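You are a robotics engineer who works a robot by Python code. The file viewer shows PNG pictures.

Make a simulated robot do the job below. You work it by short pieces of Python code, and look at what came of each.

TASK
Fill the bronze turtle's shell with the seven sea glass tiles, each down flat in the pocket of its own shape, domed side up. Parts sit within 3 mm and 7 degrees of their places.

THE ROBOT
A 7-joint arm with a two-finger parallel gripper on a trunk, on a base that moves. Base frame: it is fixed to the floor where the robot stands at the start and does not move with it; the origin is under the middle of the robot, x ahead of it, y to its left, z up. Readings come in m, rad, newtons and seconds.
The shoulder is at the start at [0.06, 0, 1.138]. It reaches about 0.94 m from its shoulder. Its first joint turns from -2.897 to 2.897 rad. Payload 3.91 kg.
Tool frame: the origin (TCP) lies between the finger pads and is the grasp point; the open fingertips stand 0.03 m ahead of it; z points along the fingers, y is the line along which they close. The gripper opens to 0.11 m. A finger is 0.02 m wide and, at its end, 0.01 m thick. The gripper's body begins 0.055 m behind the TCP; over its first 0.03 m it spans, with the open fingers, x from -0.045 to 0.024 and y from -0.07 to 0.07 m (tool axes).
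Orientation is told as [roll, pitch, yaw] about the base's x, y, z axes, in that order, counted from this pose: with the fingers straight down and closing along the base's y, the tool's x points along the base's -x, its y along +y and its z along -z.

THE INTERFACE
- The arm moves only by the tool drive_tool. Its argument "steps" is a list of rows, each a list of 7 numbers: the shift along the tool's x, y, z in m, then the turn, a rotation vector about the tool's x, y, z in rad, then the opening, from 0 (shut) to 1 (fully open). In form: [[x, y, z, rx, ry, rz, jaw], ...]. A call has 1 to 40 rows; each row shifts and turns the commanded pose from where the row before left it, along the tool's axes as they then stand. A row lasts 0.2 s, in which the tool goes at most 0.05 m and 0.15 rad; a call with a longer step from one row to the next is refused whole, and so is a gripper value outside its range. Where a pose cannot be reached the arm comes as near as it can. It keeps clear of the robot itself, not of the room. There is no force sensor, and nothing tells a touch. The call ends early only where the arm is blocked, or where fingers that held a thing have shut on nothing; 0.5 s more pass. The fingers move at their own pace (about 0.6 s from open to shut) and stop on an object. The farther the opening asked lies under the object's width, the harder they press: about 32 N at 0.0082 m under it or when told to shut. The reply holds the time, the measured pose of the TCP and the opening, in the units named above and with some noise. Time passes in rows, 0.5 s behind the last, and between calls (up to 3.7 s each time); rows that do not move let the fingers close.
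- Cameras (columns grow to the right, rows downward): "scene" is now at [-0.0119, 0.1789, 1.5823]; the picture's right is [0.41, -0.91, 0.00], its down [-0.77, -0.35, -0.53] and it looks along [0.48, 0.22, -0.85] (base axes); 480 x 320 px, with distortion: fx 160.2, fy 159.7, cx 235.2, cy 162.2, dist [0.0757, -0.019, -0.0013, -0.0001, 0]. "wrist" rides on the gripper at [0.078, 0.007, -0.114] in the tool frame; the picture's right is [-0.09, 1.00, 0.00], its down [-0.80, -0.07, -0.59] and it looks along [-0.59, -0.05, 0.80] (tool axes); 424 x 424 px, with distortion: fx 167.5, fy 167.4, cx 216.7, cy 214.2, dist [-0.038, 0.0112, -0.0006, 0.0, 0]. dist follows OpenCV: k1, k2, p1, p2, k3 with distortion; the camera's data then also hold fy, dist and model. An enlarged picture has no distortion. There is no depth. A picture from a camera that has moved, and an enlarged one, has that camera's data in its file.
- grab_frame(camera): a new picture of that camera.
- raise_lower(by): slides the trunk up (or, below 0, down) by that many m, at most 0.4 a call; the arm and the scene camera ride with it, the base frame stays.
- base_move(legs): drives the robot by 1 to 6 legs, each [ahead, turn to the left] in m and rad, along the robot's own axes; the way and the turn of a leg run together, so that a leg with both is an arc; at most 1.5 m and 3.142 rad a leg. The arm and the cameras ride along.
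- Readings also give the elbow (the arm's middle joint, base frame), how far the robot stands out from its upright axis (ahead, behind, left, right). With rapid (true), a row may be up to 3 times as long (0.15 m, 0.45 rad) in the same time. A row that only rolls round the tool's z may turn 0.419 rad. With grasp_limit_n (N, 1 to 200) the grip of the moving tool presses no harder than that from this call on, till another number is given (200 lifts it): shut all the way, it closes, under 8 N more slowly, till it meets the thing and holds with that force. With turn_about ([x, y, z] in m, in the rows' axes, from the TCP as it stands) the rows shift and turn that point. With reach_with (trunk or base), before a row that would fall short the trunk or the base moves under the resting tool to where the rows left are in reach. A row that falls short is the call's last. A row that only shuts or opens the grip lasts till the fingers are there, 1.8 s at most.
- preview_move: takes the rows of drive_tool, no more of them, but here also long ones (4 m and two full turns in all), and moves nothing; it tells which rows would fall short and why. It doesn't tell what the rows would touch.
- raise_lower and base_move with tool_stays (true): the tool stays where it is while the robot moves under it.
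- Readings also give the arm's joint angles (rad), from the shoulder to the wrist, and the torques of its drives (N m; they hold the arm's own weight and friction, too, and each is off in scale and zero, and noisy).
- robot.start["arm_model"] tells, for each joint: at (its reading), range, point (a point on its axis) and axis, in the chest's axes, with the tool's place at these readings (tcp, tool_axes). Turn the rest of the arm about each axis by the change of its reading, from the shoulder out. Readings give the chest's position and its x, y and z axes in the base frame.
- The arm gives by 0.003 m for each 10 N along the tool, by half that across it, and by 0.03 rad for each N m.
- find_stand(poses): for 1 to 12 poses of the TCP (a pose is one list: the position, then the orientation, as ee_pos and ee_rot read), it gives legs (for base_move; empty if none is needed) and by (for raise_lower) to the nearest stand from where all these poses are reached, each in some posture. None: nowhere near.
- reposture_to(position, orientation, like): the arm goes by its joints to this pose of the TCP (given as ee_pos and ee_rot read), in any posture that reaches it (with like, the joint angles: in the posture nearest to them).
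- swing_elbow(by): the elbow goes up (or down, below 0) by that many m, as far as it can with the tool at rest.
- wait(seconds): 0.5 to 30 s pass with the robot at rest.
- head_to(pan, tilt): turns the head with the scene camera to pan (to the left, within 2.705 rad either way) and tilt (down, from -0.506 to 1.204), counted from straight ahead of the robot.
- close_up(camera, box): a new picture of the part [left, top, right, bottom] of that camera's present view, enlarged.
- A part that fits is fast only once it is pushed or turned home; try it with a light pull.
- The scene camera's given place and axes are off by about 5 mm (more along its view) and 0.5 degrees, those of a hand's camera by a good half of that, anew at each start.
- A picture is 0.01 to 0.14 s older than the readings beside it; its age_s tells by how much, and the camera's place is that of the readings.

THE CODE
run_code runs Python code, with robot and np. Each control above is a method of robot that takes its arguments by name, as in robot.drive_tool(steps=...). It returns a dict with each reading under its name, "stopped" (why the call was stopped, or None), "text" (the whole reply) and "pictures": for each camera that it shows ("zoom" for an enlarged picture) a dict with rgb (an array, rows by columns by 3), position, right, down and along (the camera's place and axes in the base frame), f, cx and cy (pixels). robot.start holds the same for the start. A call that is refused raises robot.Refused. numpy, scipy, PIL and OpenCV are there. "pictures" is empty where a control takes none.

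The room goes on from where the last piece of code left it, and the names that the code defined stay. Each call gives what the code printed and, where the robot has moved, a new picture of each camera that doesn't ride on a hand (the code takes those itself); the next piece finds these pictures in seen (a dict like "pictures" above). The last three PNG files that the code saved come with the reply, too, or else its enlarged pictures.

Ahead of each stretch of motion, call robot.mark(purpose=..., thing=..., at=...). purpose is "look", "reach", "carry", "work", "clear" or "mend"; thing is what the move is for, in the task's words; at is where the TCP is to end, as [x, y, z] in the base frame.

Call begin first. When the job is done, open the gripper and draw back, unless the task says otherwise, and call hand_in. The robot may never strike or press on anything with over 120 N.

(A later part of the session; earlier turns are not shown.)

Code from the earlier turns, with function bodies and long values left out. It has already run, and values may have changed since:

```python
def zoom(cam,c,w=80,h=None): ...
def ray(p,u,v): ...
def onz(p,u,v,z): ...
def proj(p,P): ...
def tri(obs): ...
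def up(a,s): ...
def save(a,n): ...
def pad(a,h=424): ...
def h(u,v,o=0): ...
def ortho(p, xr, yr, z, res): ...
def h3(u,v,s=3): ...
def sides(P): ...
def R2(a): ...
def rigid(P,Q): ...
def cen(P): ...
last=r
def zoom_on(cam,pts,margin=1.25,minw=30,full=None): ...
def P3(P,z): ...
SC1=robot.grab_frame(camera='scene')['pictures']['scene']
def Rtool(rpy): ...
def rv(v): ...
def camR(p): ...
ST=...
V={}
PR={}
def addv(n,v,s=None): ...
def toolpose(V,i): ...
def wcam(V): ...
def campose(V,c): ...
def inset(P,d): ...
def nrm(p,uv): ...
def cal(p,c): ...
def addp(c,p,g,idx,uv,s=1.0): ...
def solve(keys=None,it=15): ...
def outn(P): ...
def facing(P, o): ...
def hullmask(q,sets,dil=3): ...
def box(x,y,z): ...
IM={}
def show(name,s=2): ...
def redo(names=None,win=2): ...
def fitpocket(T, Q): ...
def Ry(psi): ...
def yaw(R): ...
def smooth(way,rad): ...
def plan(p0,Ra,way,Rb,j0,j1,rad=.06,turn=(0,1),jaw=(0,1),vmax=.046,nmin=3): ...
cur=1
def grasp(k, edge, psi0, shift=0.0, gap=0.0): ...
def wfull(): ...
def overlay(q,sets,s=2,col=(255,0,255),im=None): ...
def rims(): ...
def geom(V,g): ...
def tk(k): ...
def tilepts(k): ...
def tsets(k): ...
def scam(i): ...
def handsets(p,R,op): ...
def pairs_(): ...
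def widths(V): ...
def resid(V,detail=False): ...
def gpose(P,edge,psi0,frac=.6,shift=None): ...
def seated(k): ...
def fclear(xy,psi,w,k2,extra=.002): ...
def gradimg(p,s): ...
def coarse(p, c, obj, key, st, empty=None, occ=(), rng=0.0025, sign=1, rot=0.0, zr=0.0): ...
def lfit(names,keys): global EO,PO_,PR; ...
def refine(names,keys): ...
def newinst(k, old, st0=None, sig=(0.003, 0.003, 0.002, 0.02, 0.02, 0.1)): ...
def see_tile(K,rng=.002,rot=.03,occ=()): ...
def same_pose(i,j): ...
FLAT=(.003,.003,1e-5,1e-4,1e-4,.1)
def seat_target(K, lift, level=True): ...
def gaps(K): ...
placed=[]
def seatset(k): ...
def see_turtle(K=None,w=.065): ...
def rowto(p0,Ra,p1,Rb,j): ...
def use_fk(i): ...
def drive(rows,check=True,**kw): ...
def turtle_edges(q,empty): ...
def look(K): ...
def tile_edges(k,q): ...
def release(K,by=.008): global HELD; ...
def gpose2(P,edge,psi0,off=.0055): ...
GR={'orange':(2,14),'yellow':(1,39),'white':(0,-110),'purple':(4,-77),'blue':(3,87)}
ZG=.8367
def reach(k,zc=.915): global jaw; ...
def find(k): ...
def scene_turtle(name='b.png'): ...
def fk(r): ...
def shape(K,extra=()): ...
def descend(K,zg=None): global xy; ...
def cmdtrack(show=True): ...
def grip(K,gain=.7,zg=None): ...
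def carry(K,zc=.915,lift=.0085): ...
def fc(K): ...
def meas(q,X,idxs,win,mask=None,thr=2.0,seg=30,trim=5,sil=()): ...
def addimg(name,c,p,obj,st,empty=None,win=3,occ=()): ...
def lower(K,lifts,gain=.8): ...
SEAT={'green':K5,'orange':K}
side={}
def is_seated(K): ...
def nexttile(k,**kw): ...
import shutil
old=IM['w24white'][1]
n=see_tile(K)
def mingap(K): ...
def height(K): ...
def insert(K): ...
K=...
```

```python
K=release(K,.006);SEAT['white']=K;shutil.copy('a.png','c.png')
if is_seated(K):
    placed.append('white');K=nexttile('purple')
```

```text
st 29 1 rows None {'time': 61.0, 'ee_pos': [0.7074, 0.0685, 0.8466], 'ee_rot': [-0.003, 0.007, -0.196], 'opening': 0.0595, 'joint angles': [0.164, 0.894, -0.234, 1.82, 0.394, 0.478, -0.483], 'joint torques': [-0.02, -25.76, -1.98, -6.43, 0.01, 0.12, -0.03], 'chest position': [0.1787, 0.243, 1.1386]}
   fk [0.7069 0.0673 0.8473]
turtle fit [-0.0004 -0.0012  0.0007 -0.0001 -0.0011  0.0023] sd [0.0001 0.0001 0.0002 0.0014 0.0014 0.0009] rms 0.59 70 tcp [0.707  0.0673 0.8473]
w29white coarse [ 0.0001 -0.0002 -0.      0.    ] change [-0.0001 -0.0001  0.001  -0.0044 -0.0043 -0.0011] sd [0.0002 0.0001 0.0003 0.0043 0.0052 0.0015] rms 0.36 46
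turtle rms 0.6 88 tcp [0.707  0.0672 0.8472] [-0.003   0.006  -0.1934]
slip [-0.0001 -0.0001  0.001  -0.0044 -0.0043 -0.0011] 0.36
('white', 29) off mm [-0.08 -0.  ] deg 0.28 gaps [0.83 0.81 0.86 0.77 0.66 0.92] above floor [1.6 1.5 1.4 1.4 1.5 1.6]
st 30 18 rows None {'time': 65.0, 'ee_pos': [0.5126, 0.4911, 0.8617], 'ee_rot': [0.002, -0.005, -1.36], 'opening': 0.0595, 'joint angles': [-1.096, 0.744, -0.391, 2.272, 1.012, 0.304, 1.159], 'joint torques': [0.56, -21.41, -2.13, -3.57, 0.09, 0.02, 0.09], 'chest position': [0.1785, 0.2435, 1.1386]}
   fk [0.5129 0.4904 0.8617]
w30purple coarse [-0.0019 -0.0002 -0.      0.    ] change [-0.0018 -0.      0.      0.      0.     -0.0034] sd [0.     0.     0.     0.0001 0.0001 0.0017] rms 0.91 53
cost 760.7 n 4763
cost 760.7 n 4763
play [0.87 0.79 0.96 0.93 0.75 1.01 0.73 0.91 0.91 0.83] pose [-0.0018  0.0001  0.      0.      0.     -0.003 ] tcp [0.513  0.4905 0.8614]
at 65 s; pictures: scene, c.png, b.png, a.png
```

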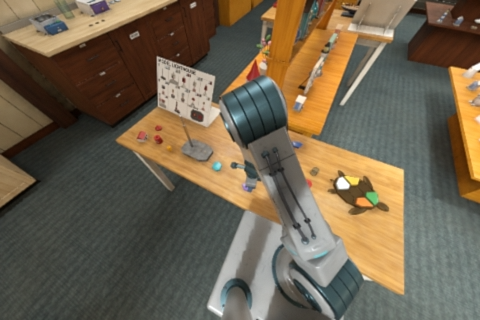

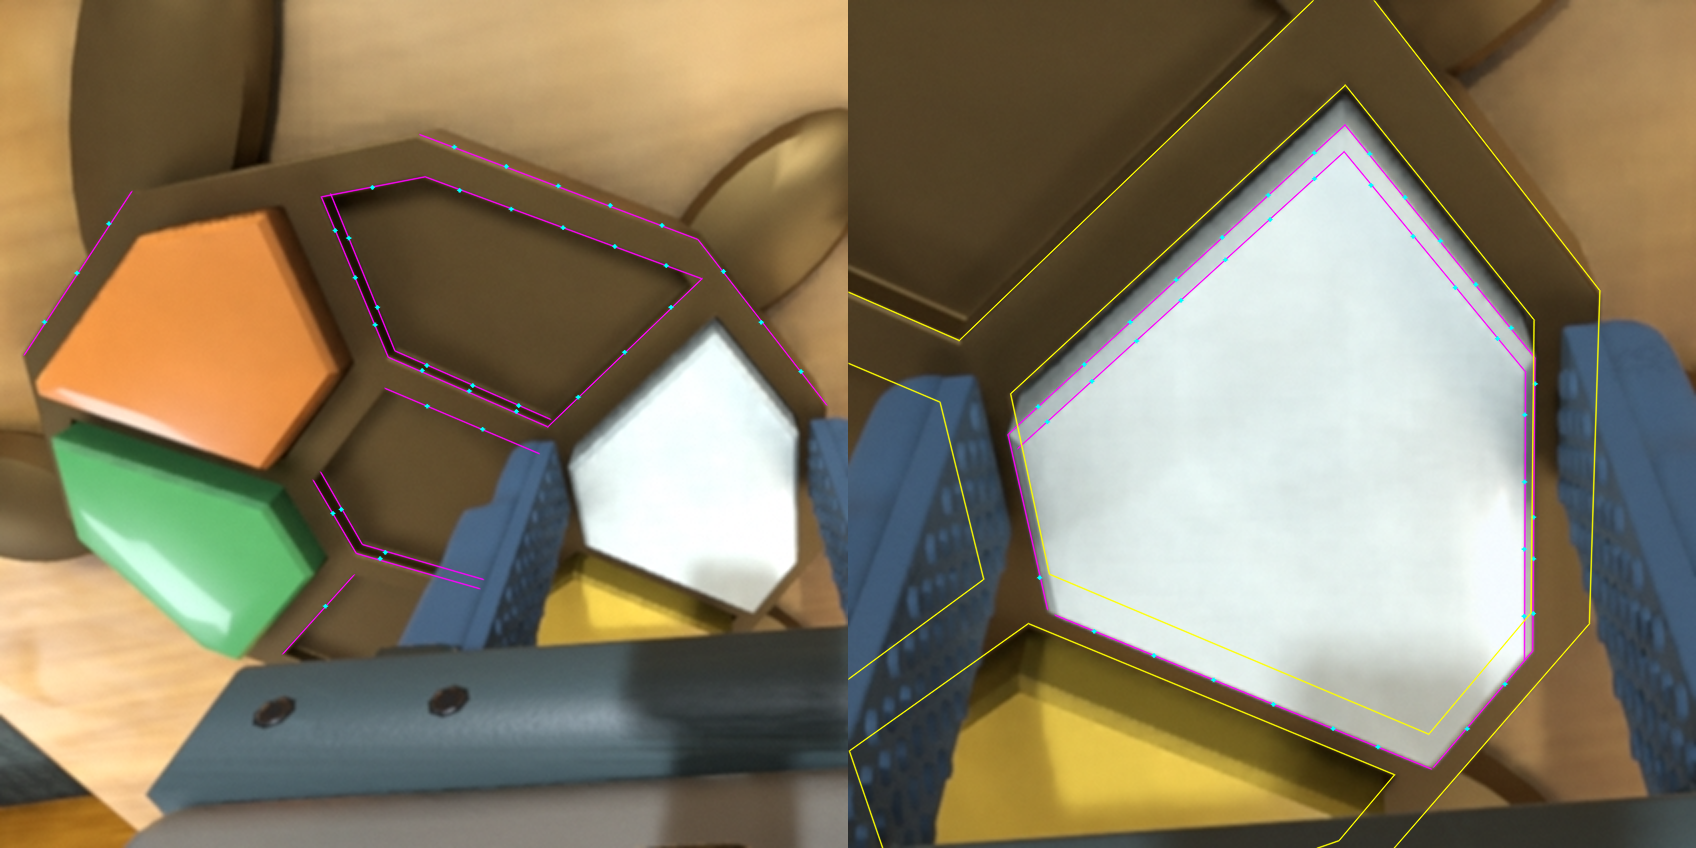

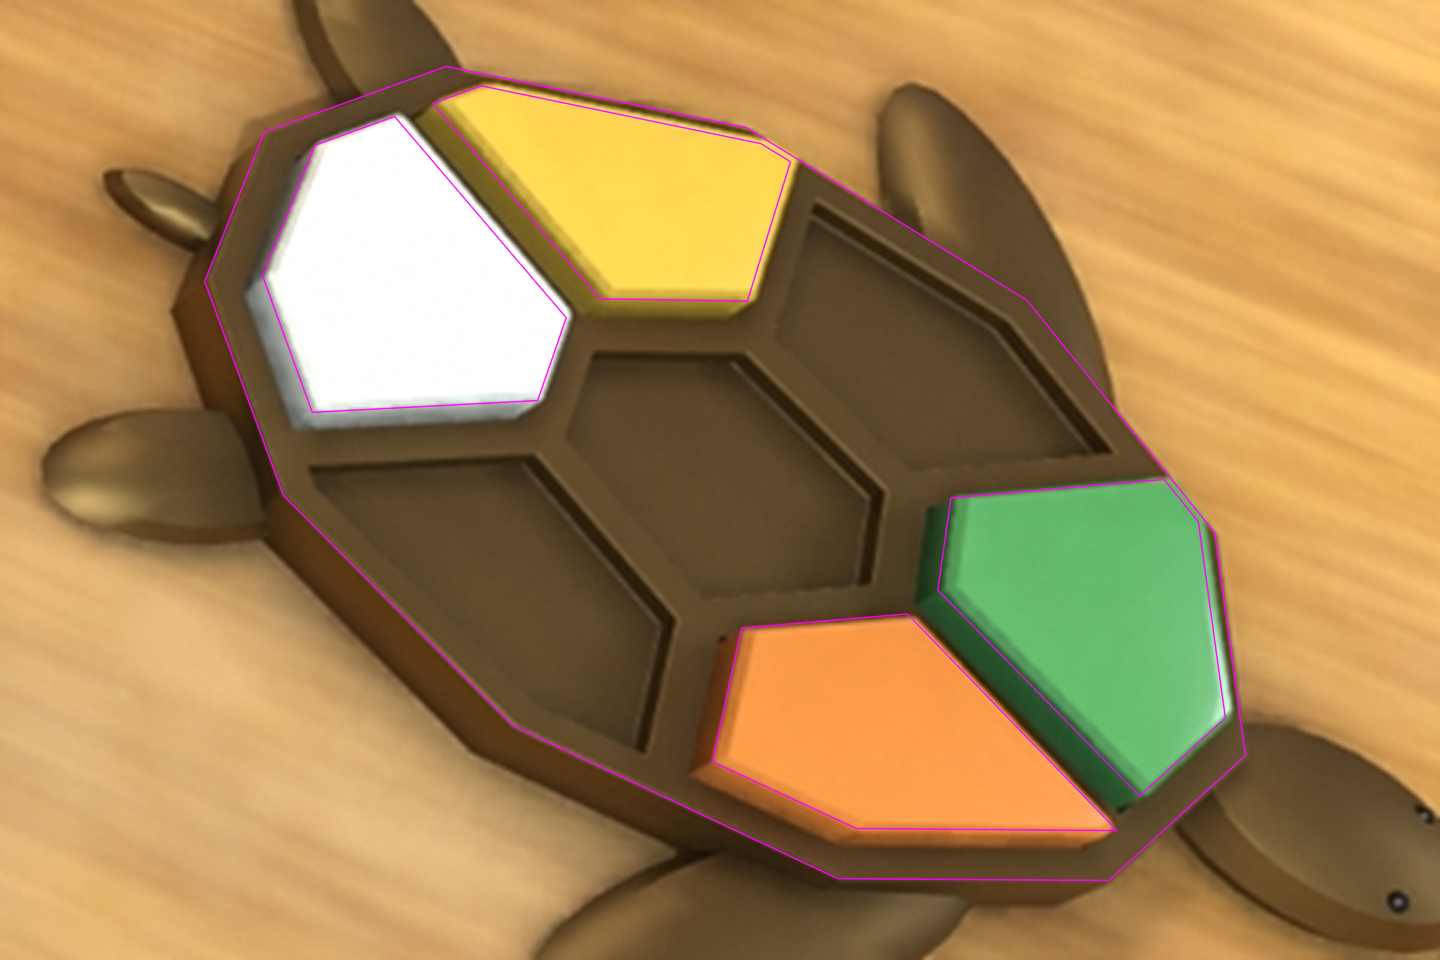

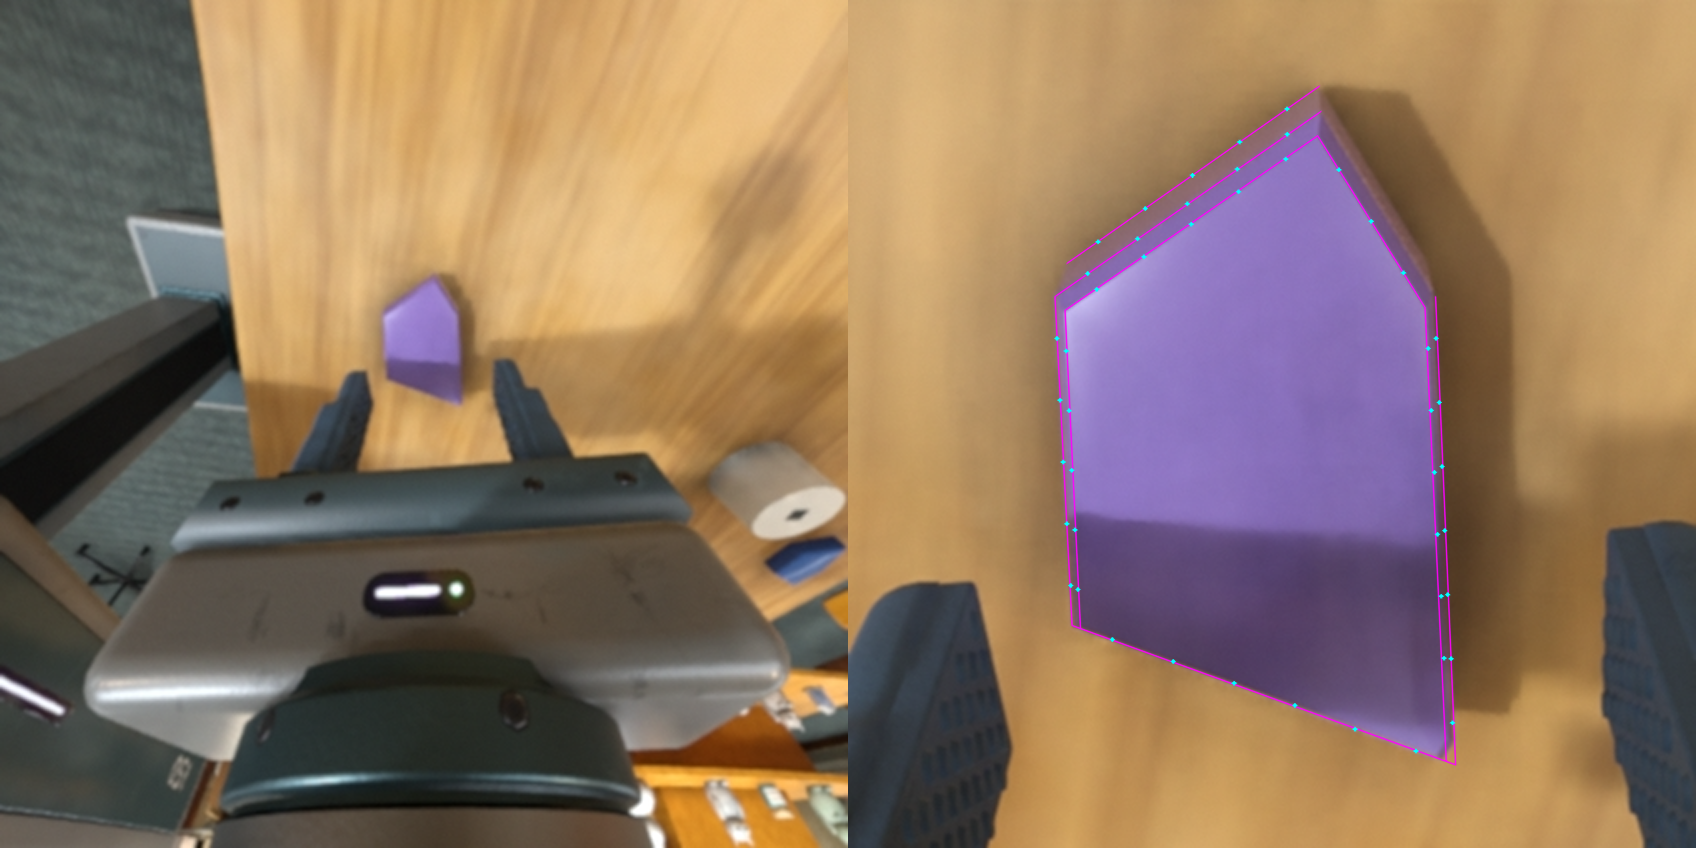

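```python
def grip(K,gain=.7,zg=None):
    global WW
    xy,psi,w,i=gpose2(geom(V,('top',)+K)[:,:2],*GR[K[0]]);p0,Ra=toolpose(V,cur);d=np.r_[xy,zg or ZG]-p0;j=cur;WW=w
    d=d*gain if np.linalg.norm(d[:2])>.0015 or abs(d[2])>.0008 else d*0;print('trim',d,'w',w)
    drive([rowto(p0,Ra,p0+d,Ra,0)]+([[0,0,0,0,0,0,0]] if d.any() else []),check=False)
    same_pose(cur,j);a,Ra_=fk(ST[j]['r']);b,Rb_=fk(last)
    V[('t',cur)]=np.r_[p0+b-a-ST[cur]['p'],PR[('t',cur)][0][3:]]
    PR[('t',cur)]=(V[('t',cur)].copy(),np.array([.0004]*3+[.0012]*3))
    Kn=newinst(K[0],K,sig=FLAT);n=see_tile(Kn,rng=.0025);print(refine([n],[('pose',)+Kn,('t',cur)])[1:],'tcp',toolpose(V,cur)[0]);save(show(n),'b.png');return Kn
descend(K);K=grip(K)
if WW-.002<last['opening']<WW+.0001:
    carry(K,lift=.009);K=look(K);fc(K)
```

```text
[0.5085 0.4887] -77.9724325848503 0.04210447545592091
st 31 3 rows None {'time': 66.0, 'ee_pos': [0.5083, 0.4871, 0.8357], 'ee_rot': [-0.001, 0.003, -1.361], 'opening': 0.0595, 'joint angles': [-0.981, 0.791, -0.255, 2.272, 1.101, 0.204, 1.056], 'joint torques': [0.59, -21.32, -1.23, -3.08, 0.15, 0.09, -0.02], 'chest position': [0.1787, 0.243, 1.1386]}
   fk [0.5077 0.4876 0.8353]
rms (np.float64(0.915049721556378), 54)
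cost 782.1 n 4817
cost 782.1 n 4816
play [0.87 0.76 0.98 0.93 0.75 1.04 0.71 0.92 0.91 0.81] pose [-0.0016 -0.0002  0.      0.      0.     -0.0037] tcp [0.5076 0.4878 0.8353]
trim [0.0007 0.0004 0.001 ] w 0.04215224233506884
st 32 2 rows None {'time': 66.9, 'ee_pos': [0.5093, 0.4883, 0.8357], 'ee_rot': [-0.001, 0.003, -1.361], 'opening': 0.0418, 'joint angles': [-0.988, 0.791, -0.265, 2.269, 1.094, 0.213, 1.063], 'joint torques': [0.67, -20.73, -1.83, -3.73, -0.04, 0.14, 0.04], 'chest position': [0.1786, 0.2432, 1.1386]}
   fk [0.5087 0.4879 0.8361]
w32purple coarse [-0. -0. -0.  0.] change [-0.     -0.     -0.      0.      0.      0.0055] sd [0.     0.     0.     0.0001 0.0001 0.0024] rms 0.42 40
(np.float64(0.36304505186457203), 46) tcp [0.5087 0.4881 0.8363]
target [0.6669 0.0462 0.8551] 54.37947136637986
st 33 27 rows None {'time': 72.7, 'ee_pos': [0.6661, 0.046, 0.8556], 'ee_rot': [-0.003, 0.003, 0.941], 'opening': 0.0414, 'joint angles': [0.449, 0.819, 0.038, 1.937, -0.08, 0.384, -1.302], 'joint torques': [0.01, -24.71, -0.24, -6.34, 0.04, 0.26, 0.07], 'chest position': [0.1778, 0.2416, 1.1382]}
   fk [0.6661 0.0455 0.8554]
turtle fit [ 0.0004 -0.0006  0.0006 -0.0001 -0.0011  0.0008] sd [0.0001 0.0001 0.0002 0.0014 0.0012 0.0013] rms 0.59 49 tcp [0.6665 0.0454 0.8562]
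w33purple coarse [ 0.0001  0.0001 -0.      0.    ] change [ 0.0001 -0.0002  0.0002 -0.0049 -0.0051 -0.0012] sd [0.0001 0.0001 0.0002 0.0039 0.006  0.0028] rms 0.36 38
turtle rms 0.6 59 tcp [0.6664 0.0454 0.8561] [-0.0042  0.002   0.942 ]
slip [ 0.0001 -0.0002  0.0002 -0.005  -0.0046 -0.0011] 0.41
('purple', 33) off mm [-0.34 -0.94] deg -0.47 gaps [ 1.31  0.19 -0.07  0.51  0.9 ] above floor [10.1 10.5 10.5 10.3 10.1]
finger room {'green': 51.8, 'orange': 29.2, 'yellow': 25.4, 'white': 3.4} seat z 0.8458
at 73 s; pictures: scene, b.png, a.png
```

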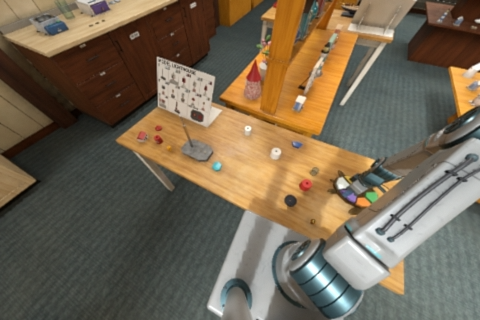

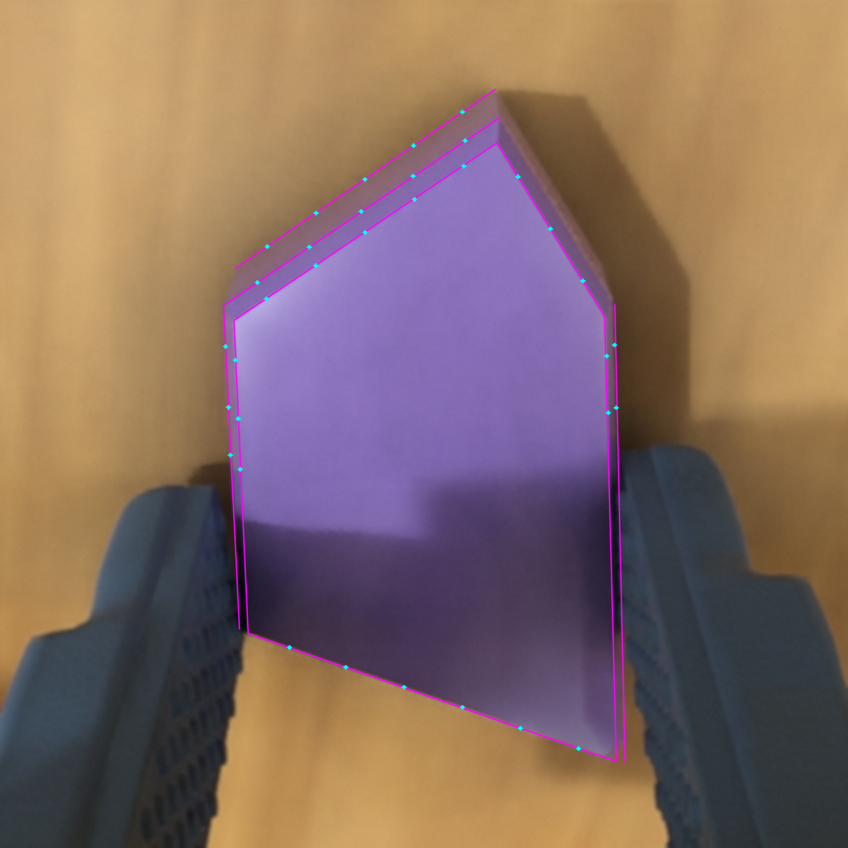

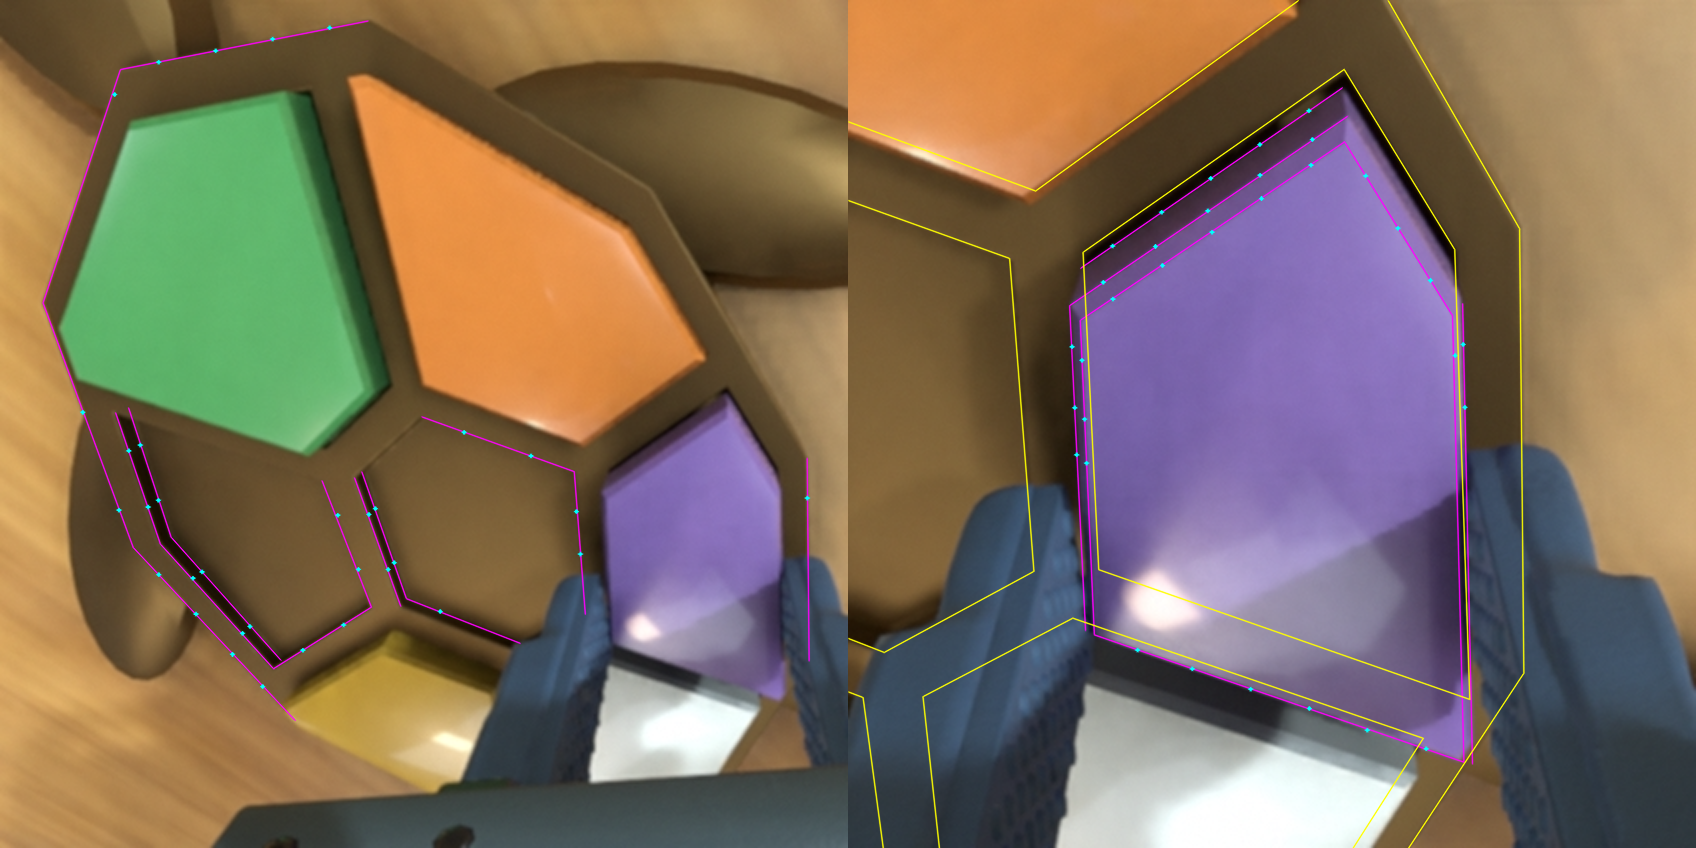

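```python
def scene_check(K,name='b.png'):
    z=zoom_on('scene',tilepts(K),full=cal(SC1,('s',1)),minw=34);save(overlay(cal(z,('s',1)),rims(),3,col=(255,255,0),im=overlay(cal(z,('s',1)),tsets(K),3)),name)
lower(K,[.008,.0063]);K=look(K);scene_check(K)
```

```text
st 34 2 rows None {'time': 73.4, 'ee_pos': [0.6665, 0.0467, 0.8537], 'ee_rot': [-0.003, 0.002, 0.95], 'opening': 0.0414, 'joint angles': [0.449, 0.826, 0.038, 1.937, -0.084, 0.377, -1.306], 'joint torques': [0.72, -24.46, -0.27, -6.38, -0.02, 0.11, 0.0], 'chest position': [0.1778, 0.2416, 1.1382]}
   fk [0.6656 0.0456 0.8521]
aim [0.6666 0.0462 0.8521]
turtle fit [ 0.     -0.0003 -0.0007  0.0003 -0.0003  0.0008] sd [0.0001 0.0001 0.0002 0.0013 0.0012 0.0013] rms 0.68 51 tcp [0.6665 0.0464 0.853 ]
w34purple coarse [ 0.0001  0.0001 -0.      0.    ] change [-0.0001 -0.      0.0001  0.0006  0.0001  0.0013] sd [0.0001 0.0001 0.0002 0.0039 0.006  0.0028] rms 0.44 40
turtle rms 0.71 61 tcp [0.6665 0.0463 0.8529] [-0.003   0.0011  0.9514]
slip [-0.0001 -0.      0.0001  0.0006  0.0001  0.0013] 0.44
('purple', 34) off mm [-0.23 -0.08] deg 0.14 gaps [1.2  0.79 0.76 0.7  0.56] above floor [7.1 7.4 7.4 7.1 7.1]
at 73 s; pictures: scene, a.png, b.png
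```

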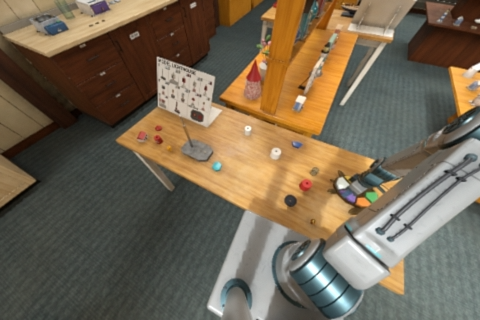

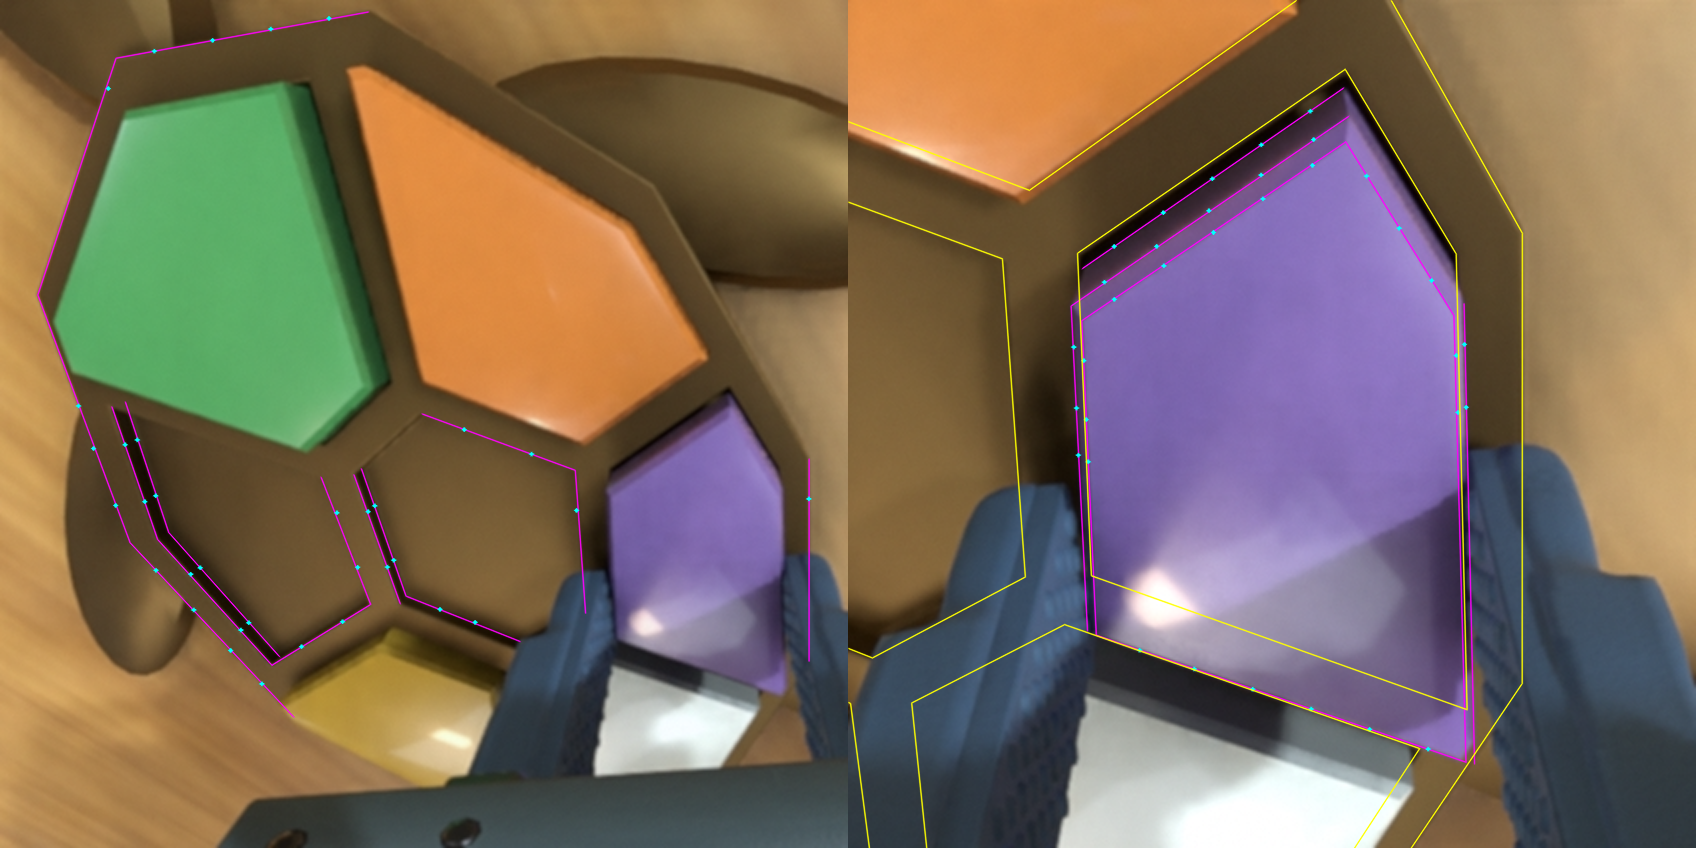

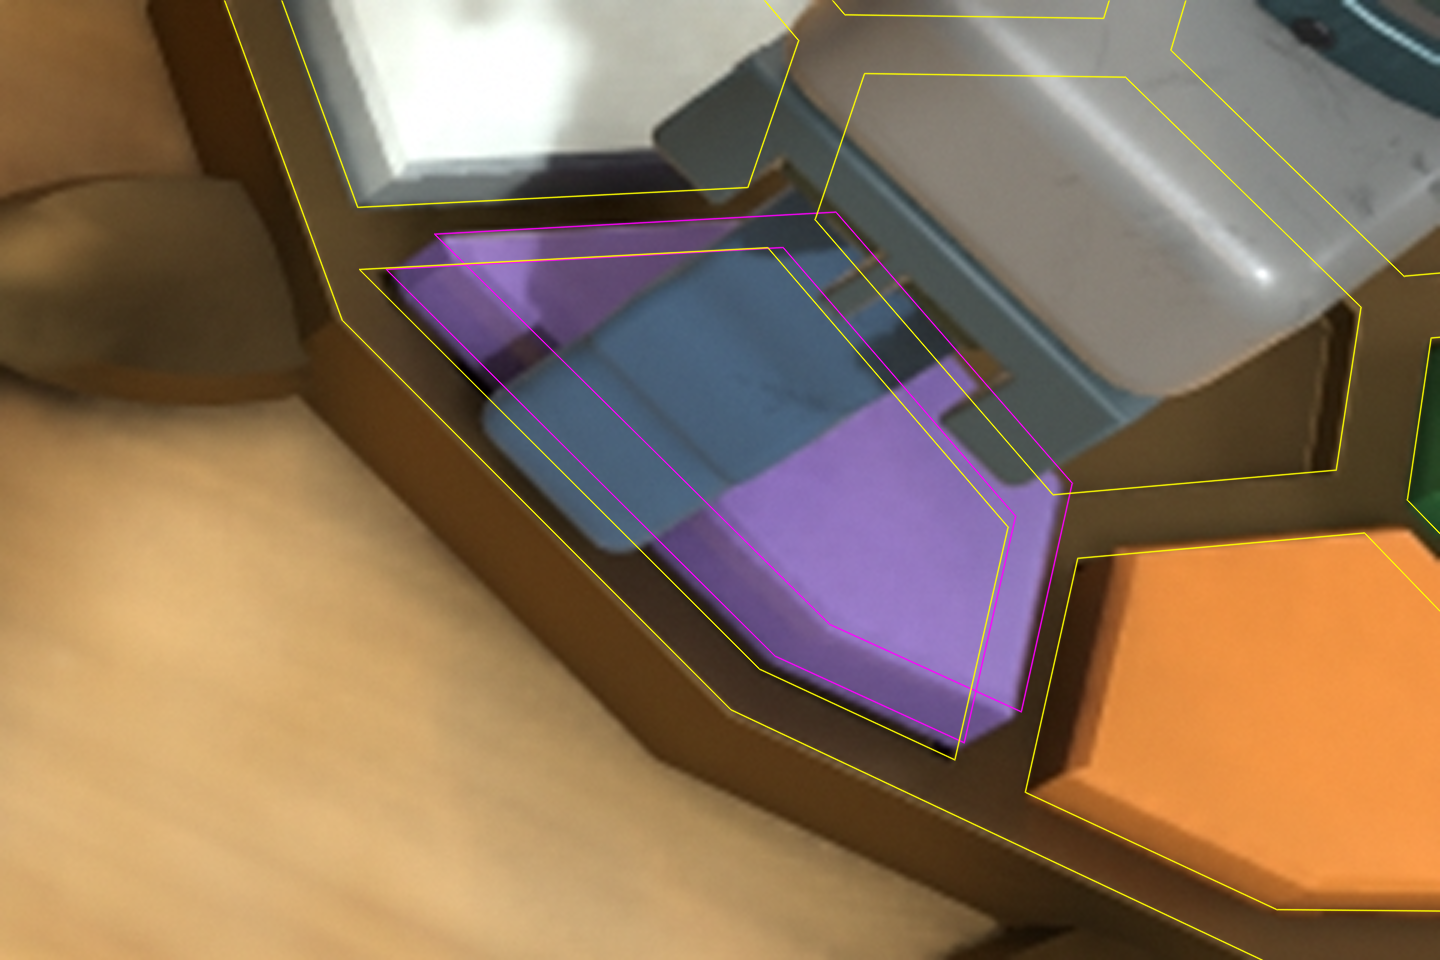

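```python
lower(K,[.0055,.0038,.0022,.001],gain=0);K=look(K);scene_check(K)
```

```text
st 35 4 rows None {'time': 74.5, 'ee_pos': [0.6653, 0.0462, 0.8478], 'ee_rot': [-0.003, 0.002, 0.95], 'opening': 0.0414, 'joint angles': [0.447, 0.838, 0.038, 1.936, -0.086, 0.367, -1.304], 'joint torques': [1.04, -22.29, 0.25, -5.67, 0.11, 0.11, 0.0], 'chest position': [0.1776, 0.2416, 1.1383]}
   fk [0.6652 0.0469 0.8467]
aim [0.6665 0.0463 0.8467]
turtle fit [ 0.0006  0.0001 -0.0005  0.0004  0.0004  0.0013] sd [0.0001 0.0001 0.0002 0.0013 0.0012 0.0013] rms 0.61 51 tcp [0.6659 0.0463 0.8473]
w35purple coarse [ 0.0001  0.0001 -0.      0.    ] change [ 0.     -0.     -0.     -0.0014  0.0027 -0.0004] sd [0.0001 0.0001 0.0002 0.0047 0.0061 0.0031] rms 0.38 34
turtle rms 0.67 60 tcp [0.6659 0.0462 0.8473] [-0.002   0.0016  0.9519]
slip [ 0.     -0.     -0.     -0.0014  0.0027 -0.0004] 0.38
('purple', 35) off mm [-0.89 -0.21] deg 0.15 gaps [1.86 1.19 0.54 0.05 0.09] above floor [1.3 1.6 1.7 1.6 1.5]
at 75 s; pictures: scene, a.png, b.png
```

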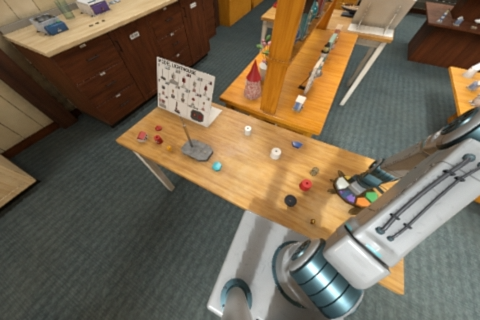

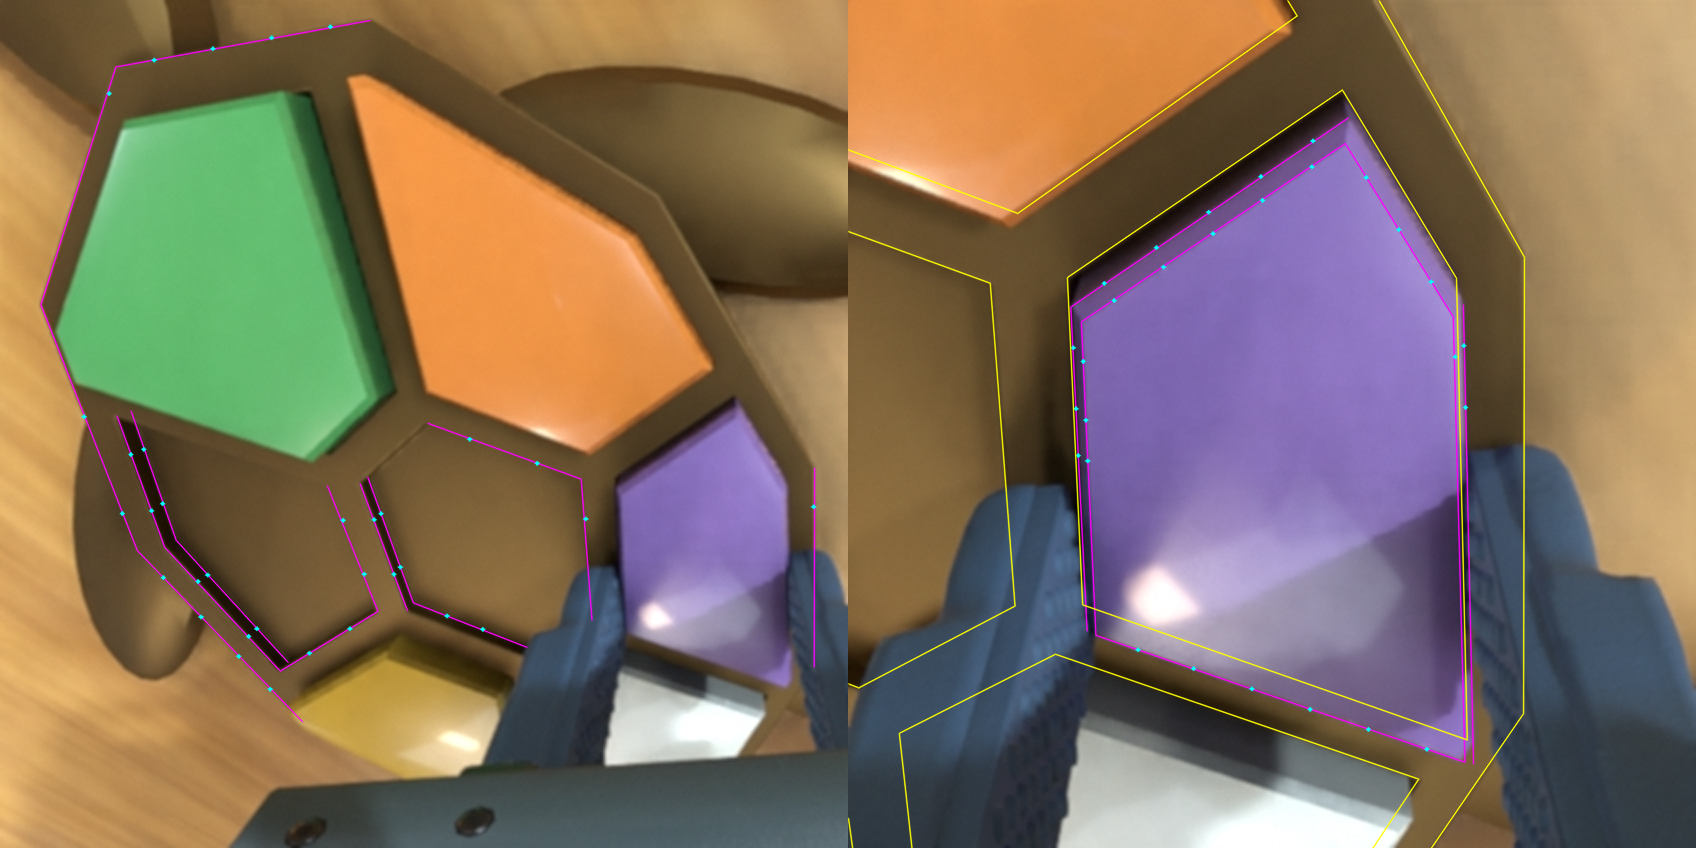

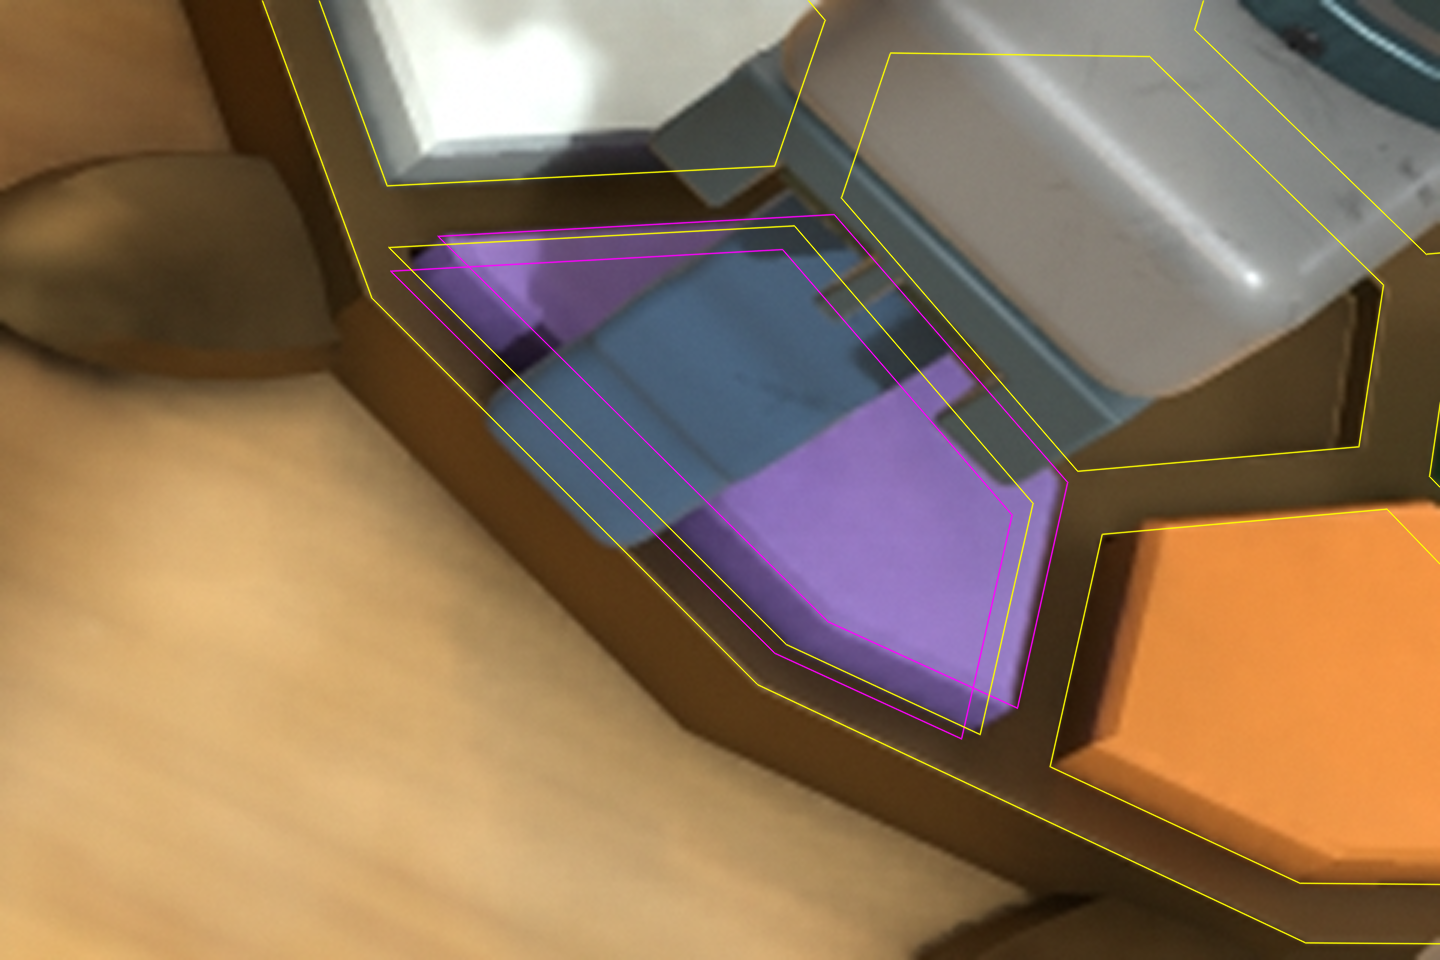

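```python
K=release(K,.006);SEAT['purple']=K;shutil.copy('a.png','c.png')
for k in ['green','orange']: side['seat'+k]=(cur,zoom_on('wrist',tilepts(SEAT[k]),full=wfull()))
if is_seated(K):
    placed.append('purple');K=nexttile('blue')
```

```text
st 36 1 rows None {'time': 75.1, 'ee_pos': [0.6656, 0.0473, 0.8451], 'ee_rot': [-0.001, 0.002, 0.95], 'opening': 0.0475, 'joint angles': [0.447, 0.841, 0.038, 1.934, -0.086, 0.367, -1.304], 'joint torques': [-0.04, -24.14, -0.32, -5.57, 0.11, -0.07, 0.04], 'chest position': [0.1777, 0.2416, 1.1381]}
   fk [0.6653 0.0469 0.8456]
turtle fit [ 0.0003 -0.001   0.0009  0.0008 -0.0005  0.0007] sd [0.0001 0.0001 0.0002 0.0013 0.0012 0.0013] rms 0.65 50 tcp [0.6659 0.0463 0.846 ]
w36purple coarse [ 0.0005  0.0001 -0.      0.    ] change [ 0.0001 -0.0001  0.0013 -0.0003  0.001   0.0011] sd [0.0001 0.0001 0.0002 0.0047 0.0071 0.0017] rms 0.61 45
turtle rms 0.68 60 tcp [0.6659 0.0462 0.8462] [0.0001 0.0013 0.9522]
slip [ 0.0001 -0.0001  0.0013 -0.0003  0.001   0.0011] 0.61
('purple', 36) off mm [-0.91 -0.29] deg 0.23 gaps [1.93 1.12 0.42 0.05 0.07] above floor [1.5 1.7 1.8 1.8 1.7]
st 37 14 rows None {'time': 78.4, 'ee_pos': [0.8898, 0.3268, 0.8612], 'ee_rot': [0.003, 0.003, 1.515], 'opening': 0.0581, 'joint angles': [-0.063, 1.154, 0.157, 1.114, -0.188, 0.89, -1.281], 'joint torques': [0.59, -32.43, -0.32, -9.32, 0.04, -0.04, 0.05], 'chest position': [0.1777, 0.2417, 1.1382]}
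   fk [0.8879 0.3274 0.8606]
w37blue coarse [-0.0009  0.0009 -0.      0.    ] change [-0.0011  0.001  -0.     -0.      0.      0.0014] sd [0.     0.     0.     0.0001 0.0001 0.0014] rms 0.65 60
cost 857.8 n 5326
cost 857.5 n 5325
play [0.88 0.83 0.86 0.82 0.85 0.93 0.8  0.91 0.87 0.87] pose [-0.001   0.0011 -0.     -0.      0.      0.0012] tcp [0.8882 0.3273 0.8611]
at 78 s; pictures: scene, c.png, b.png, a.png
```

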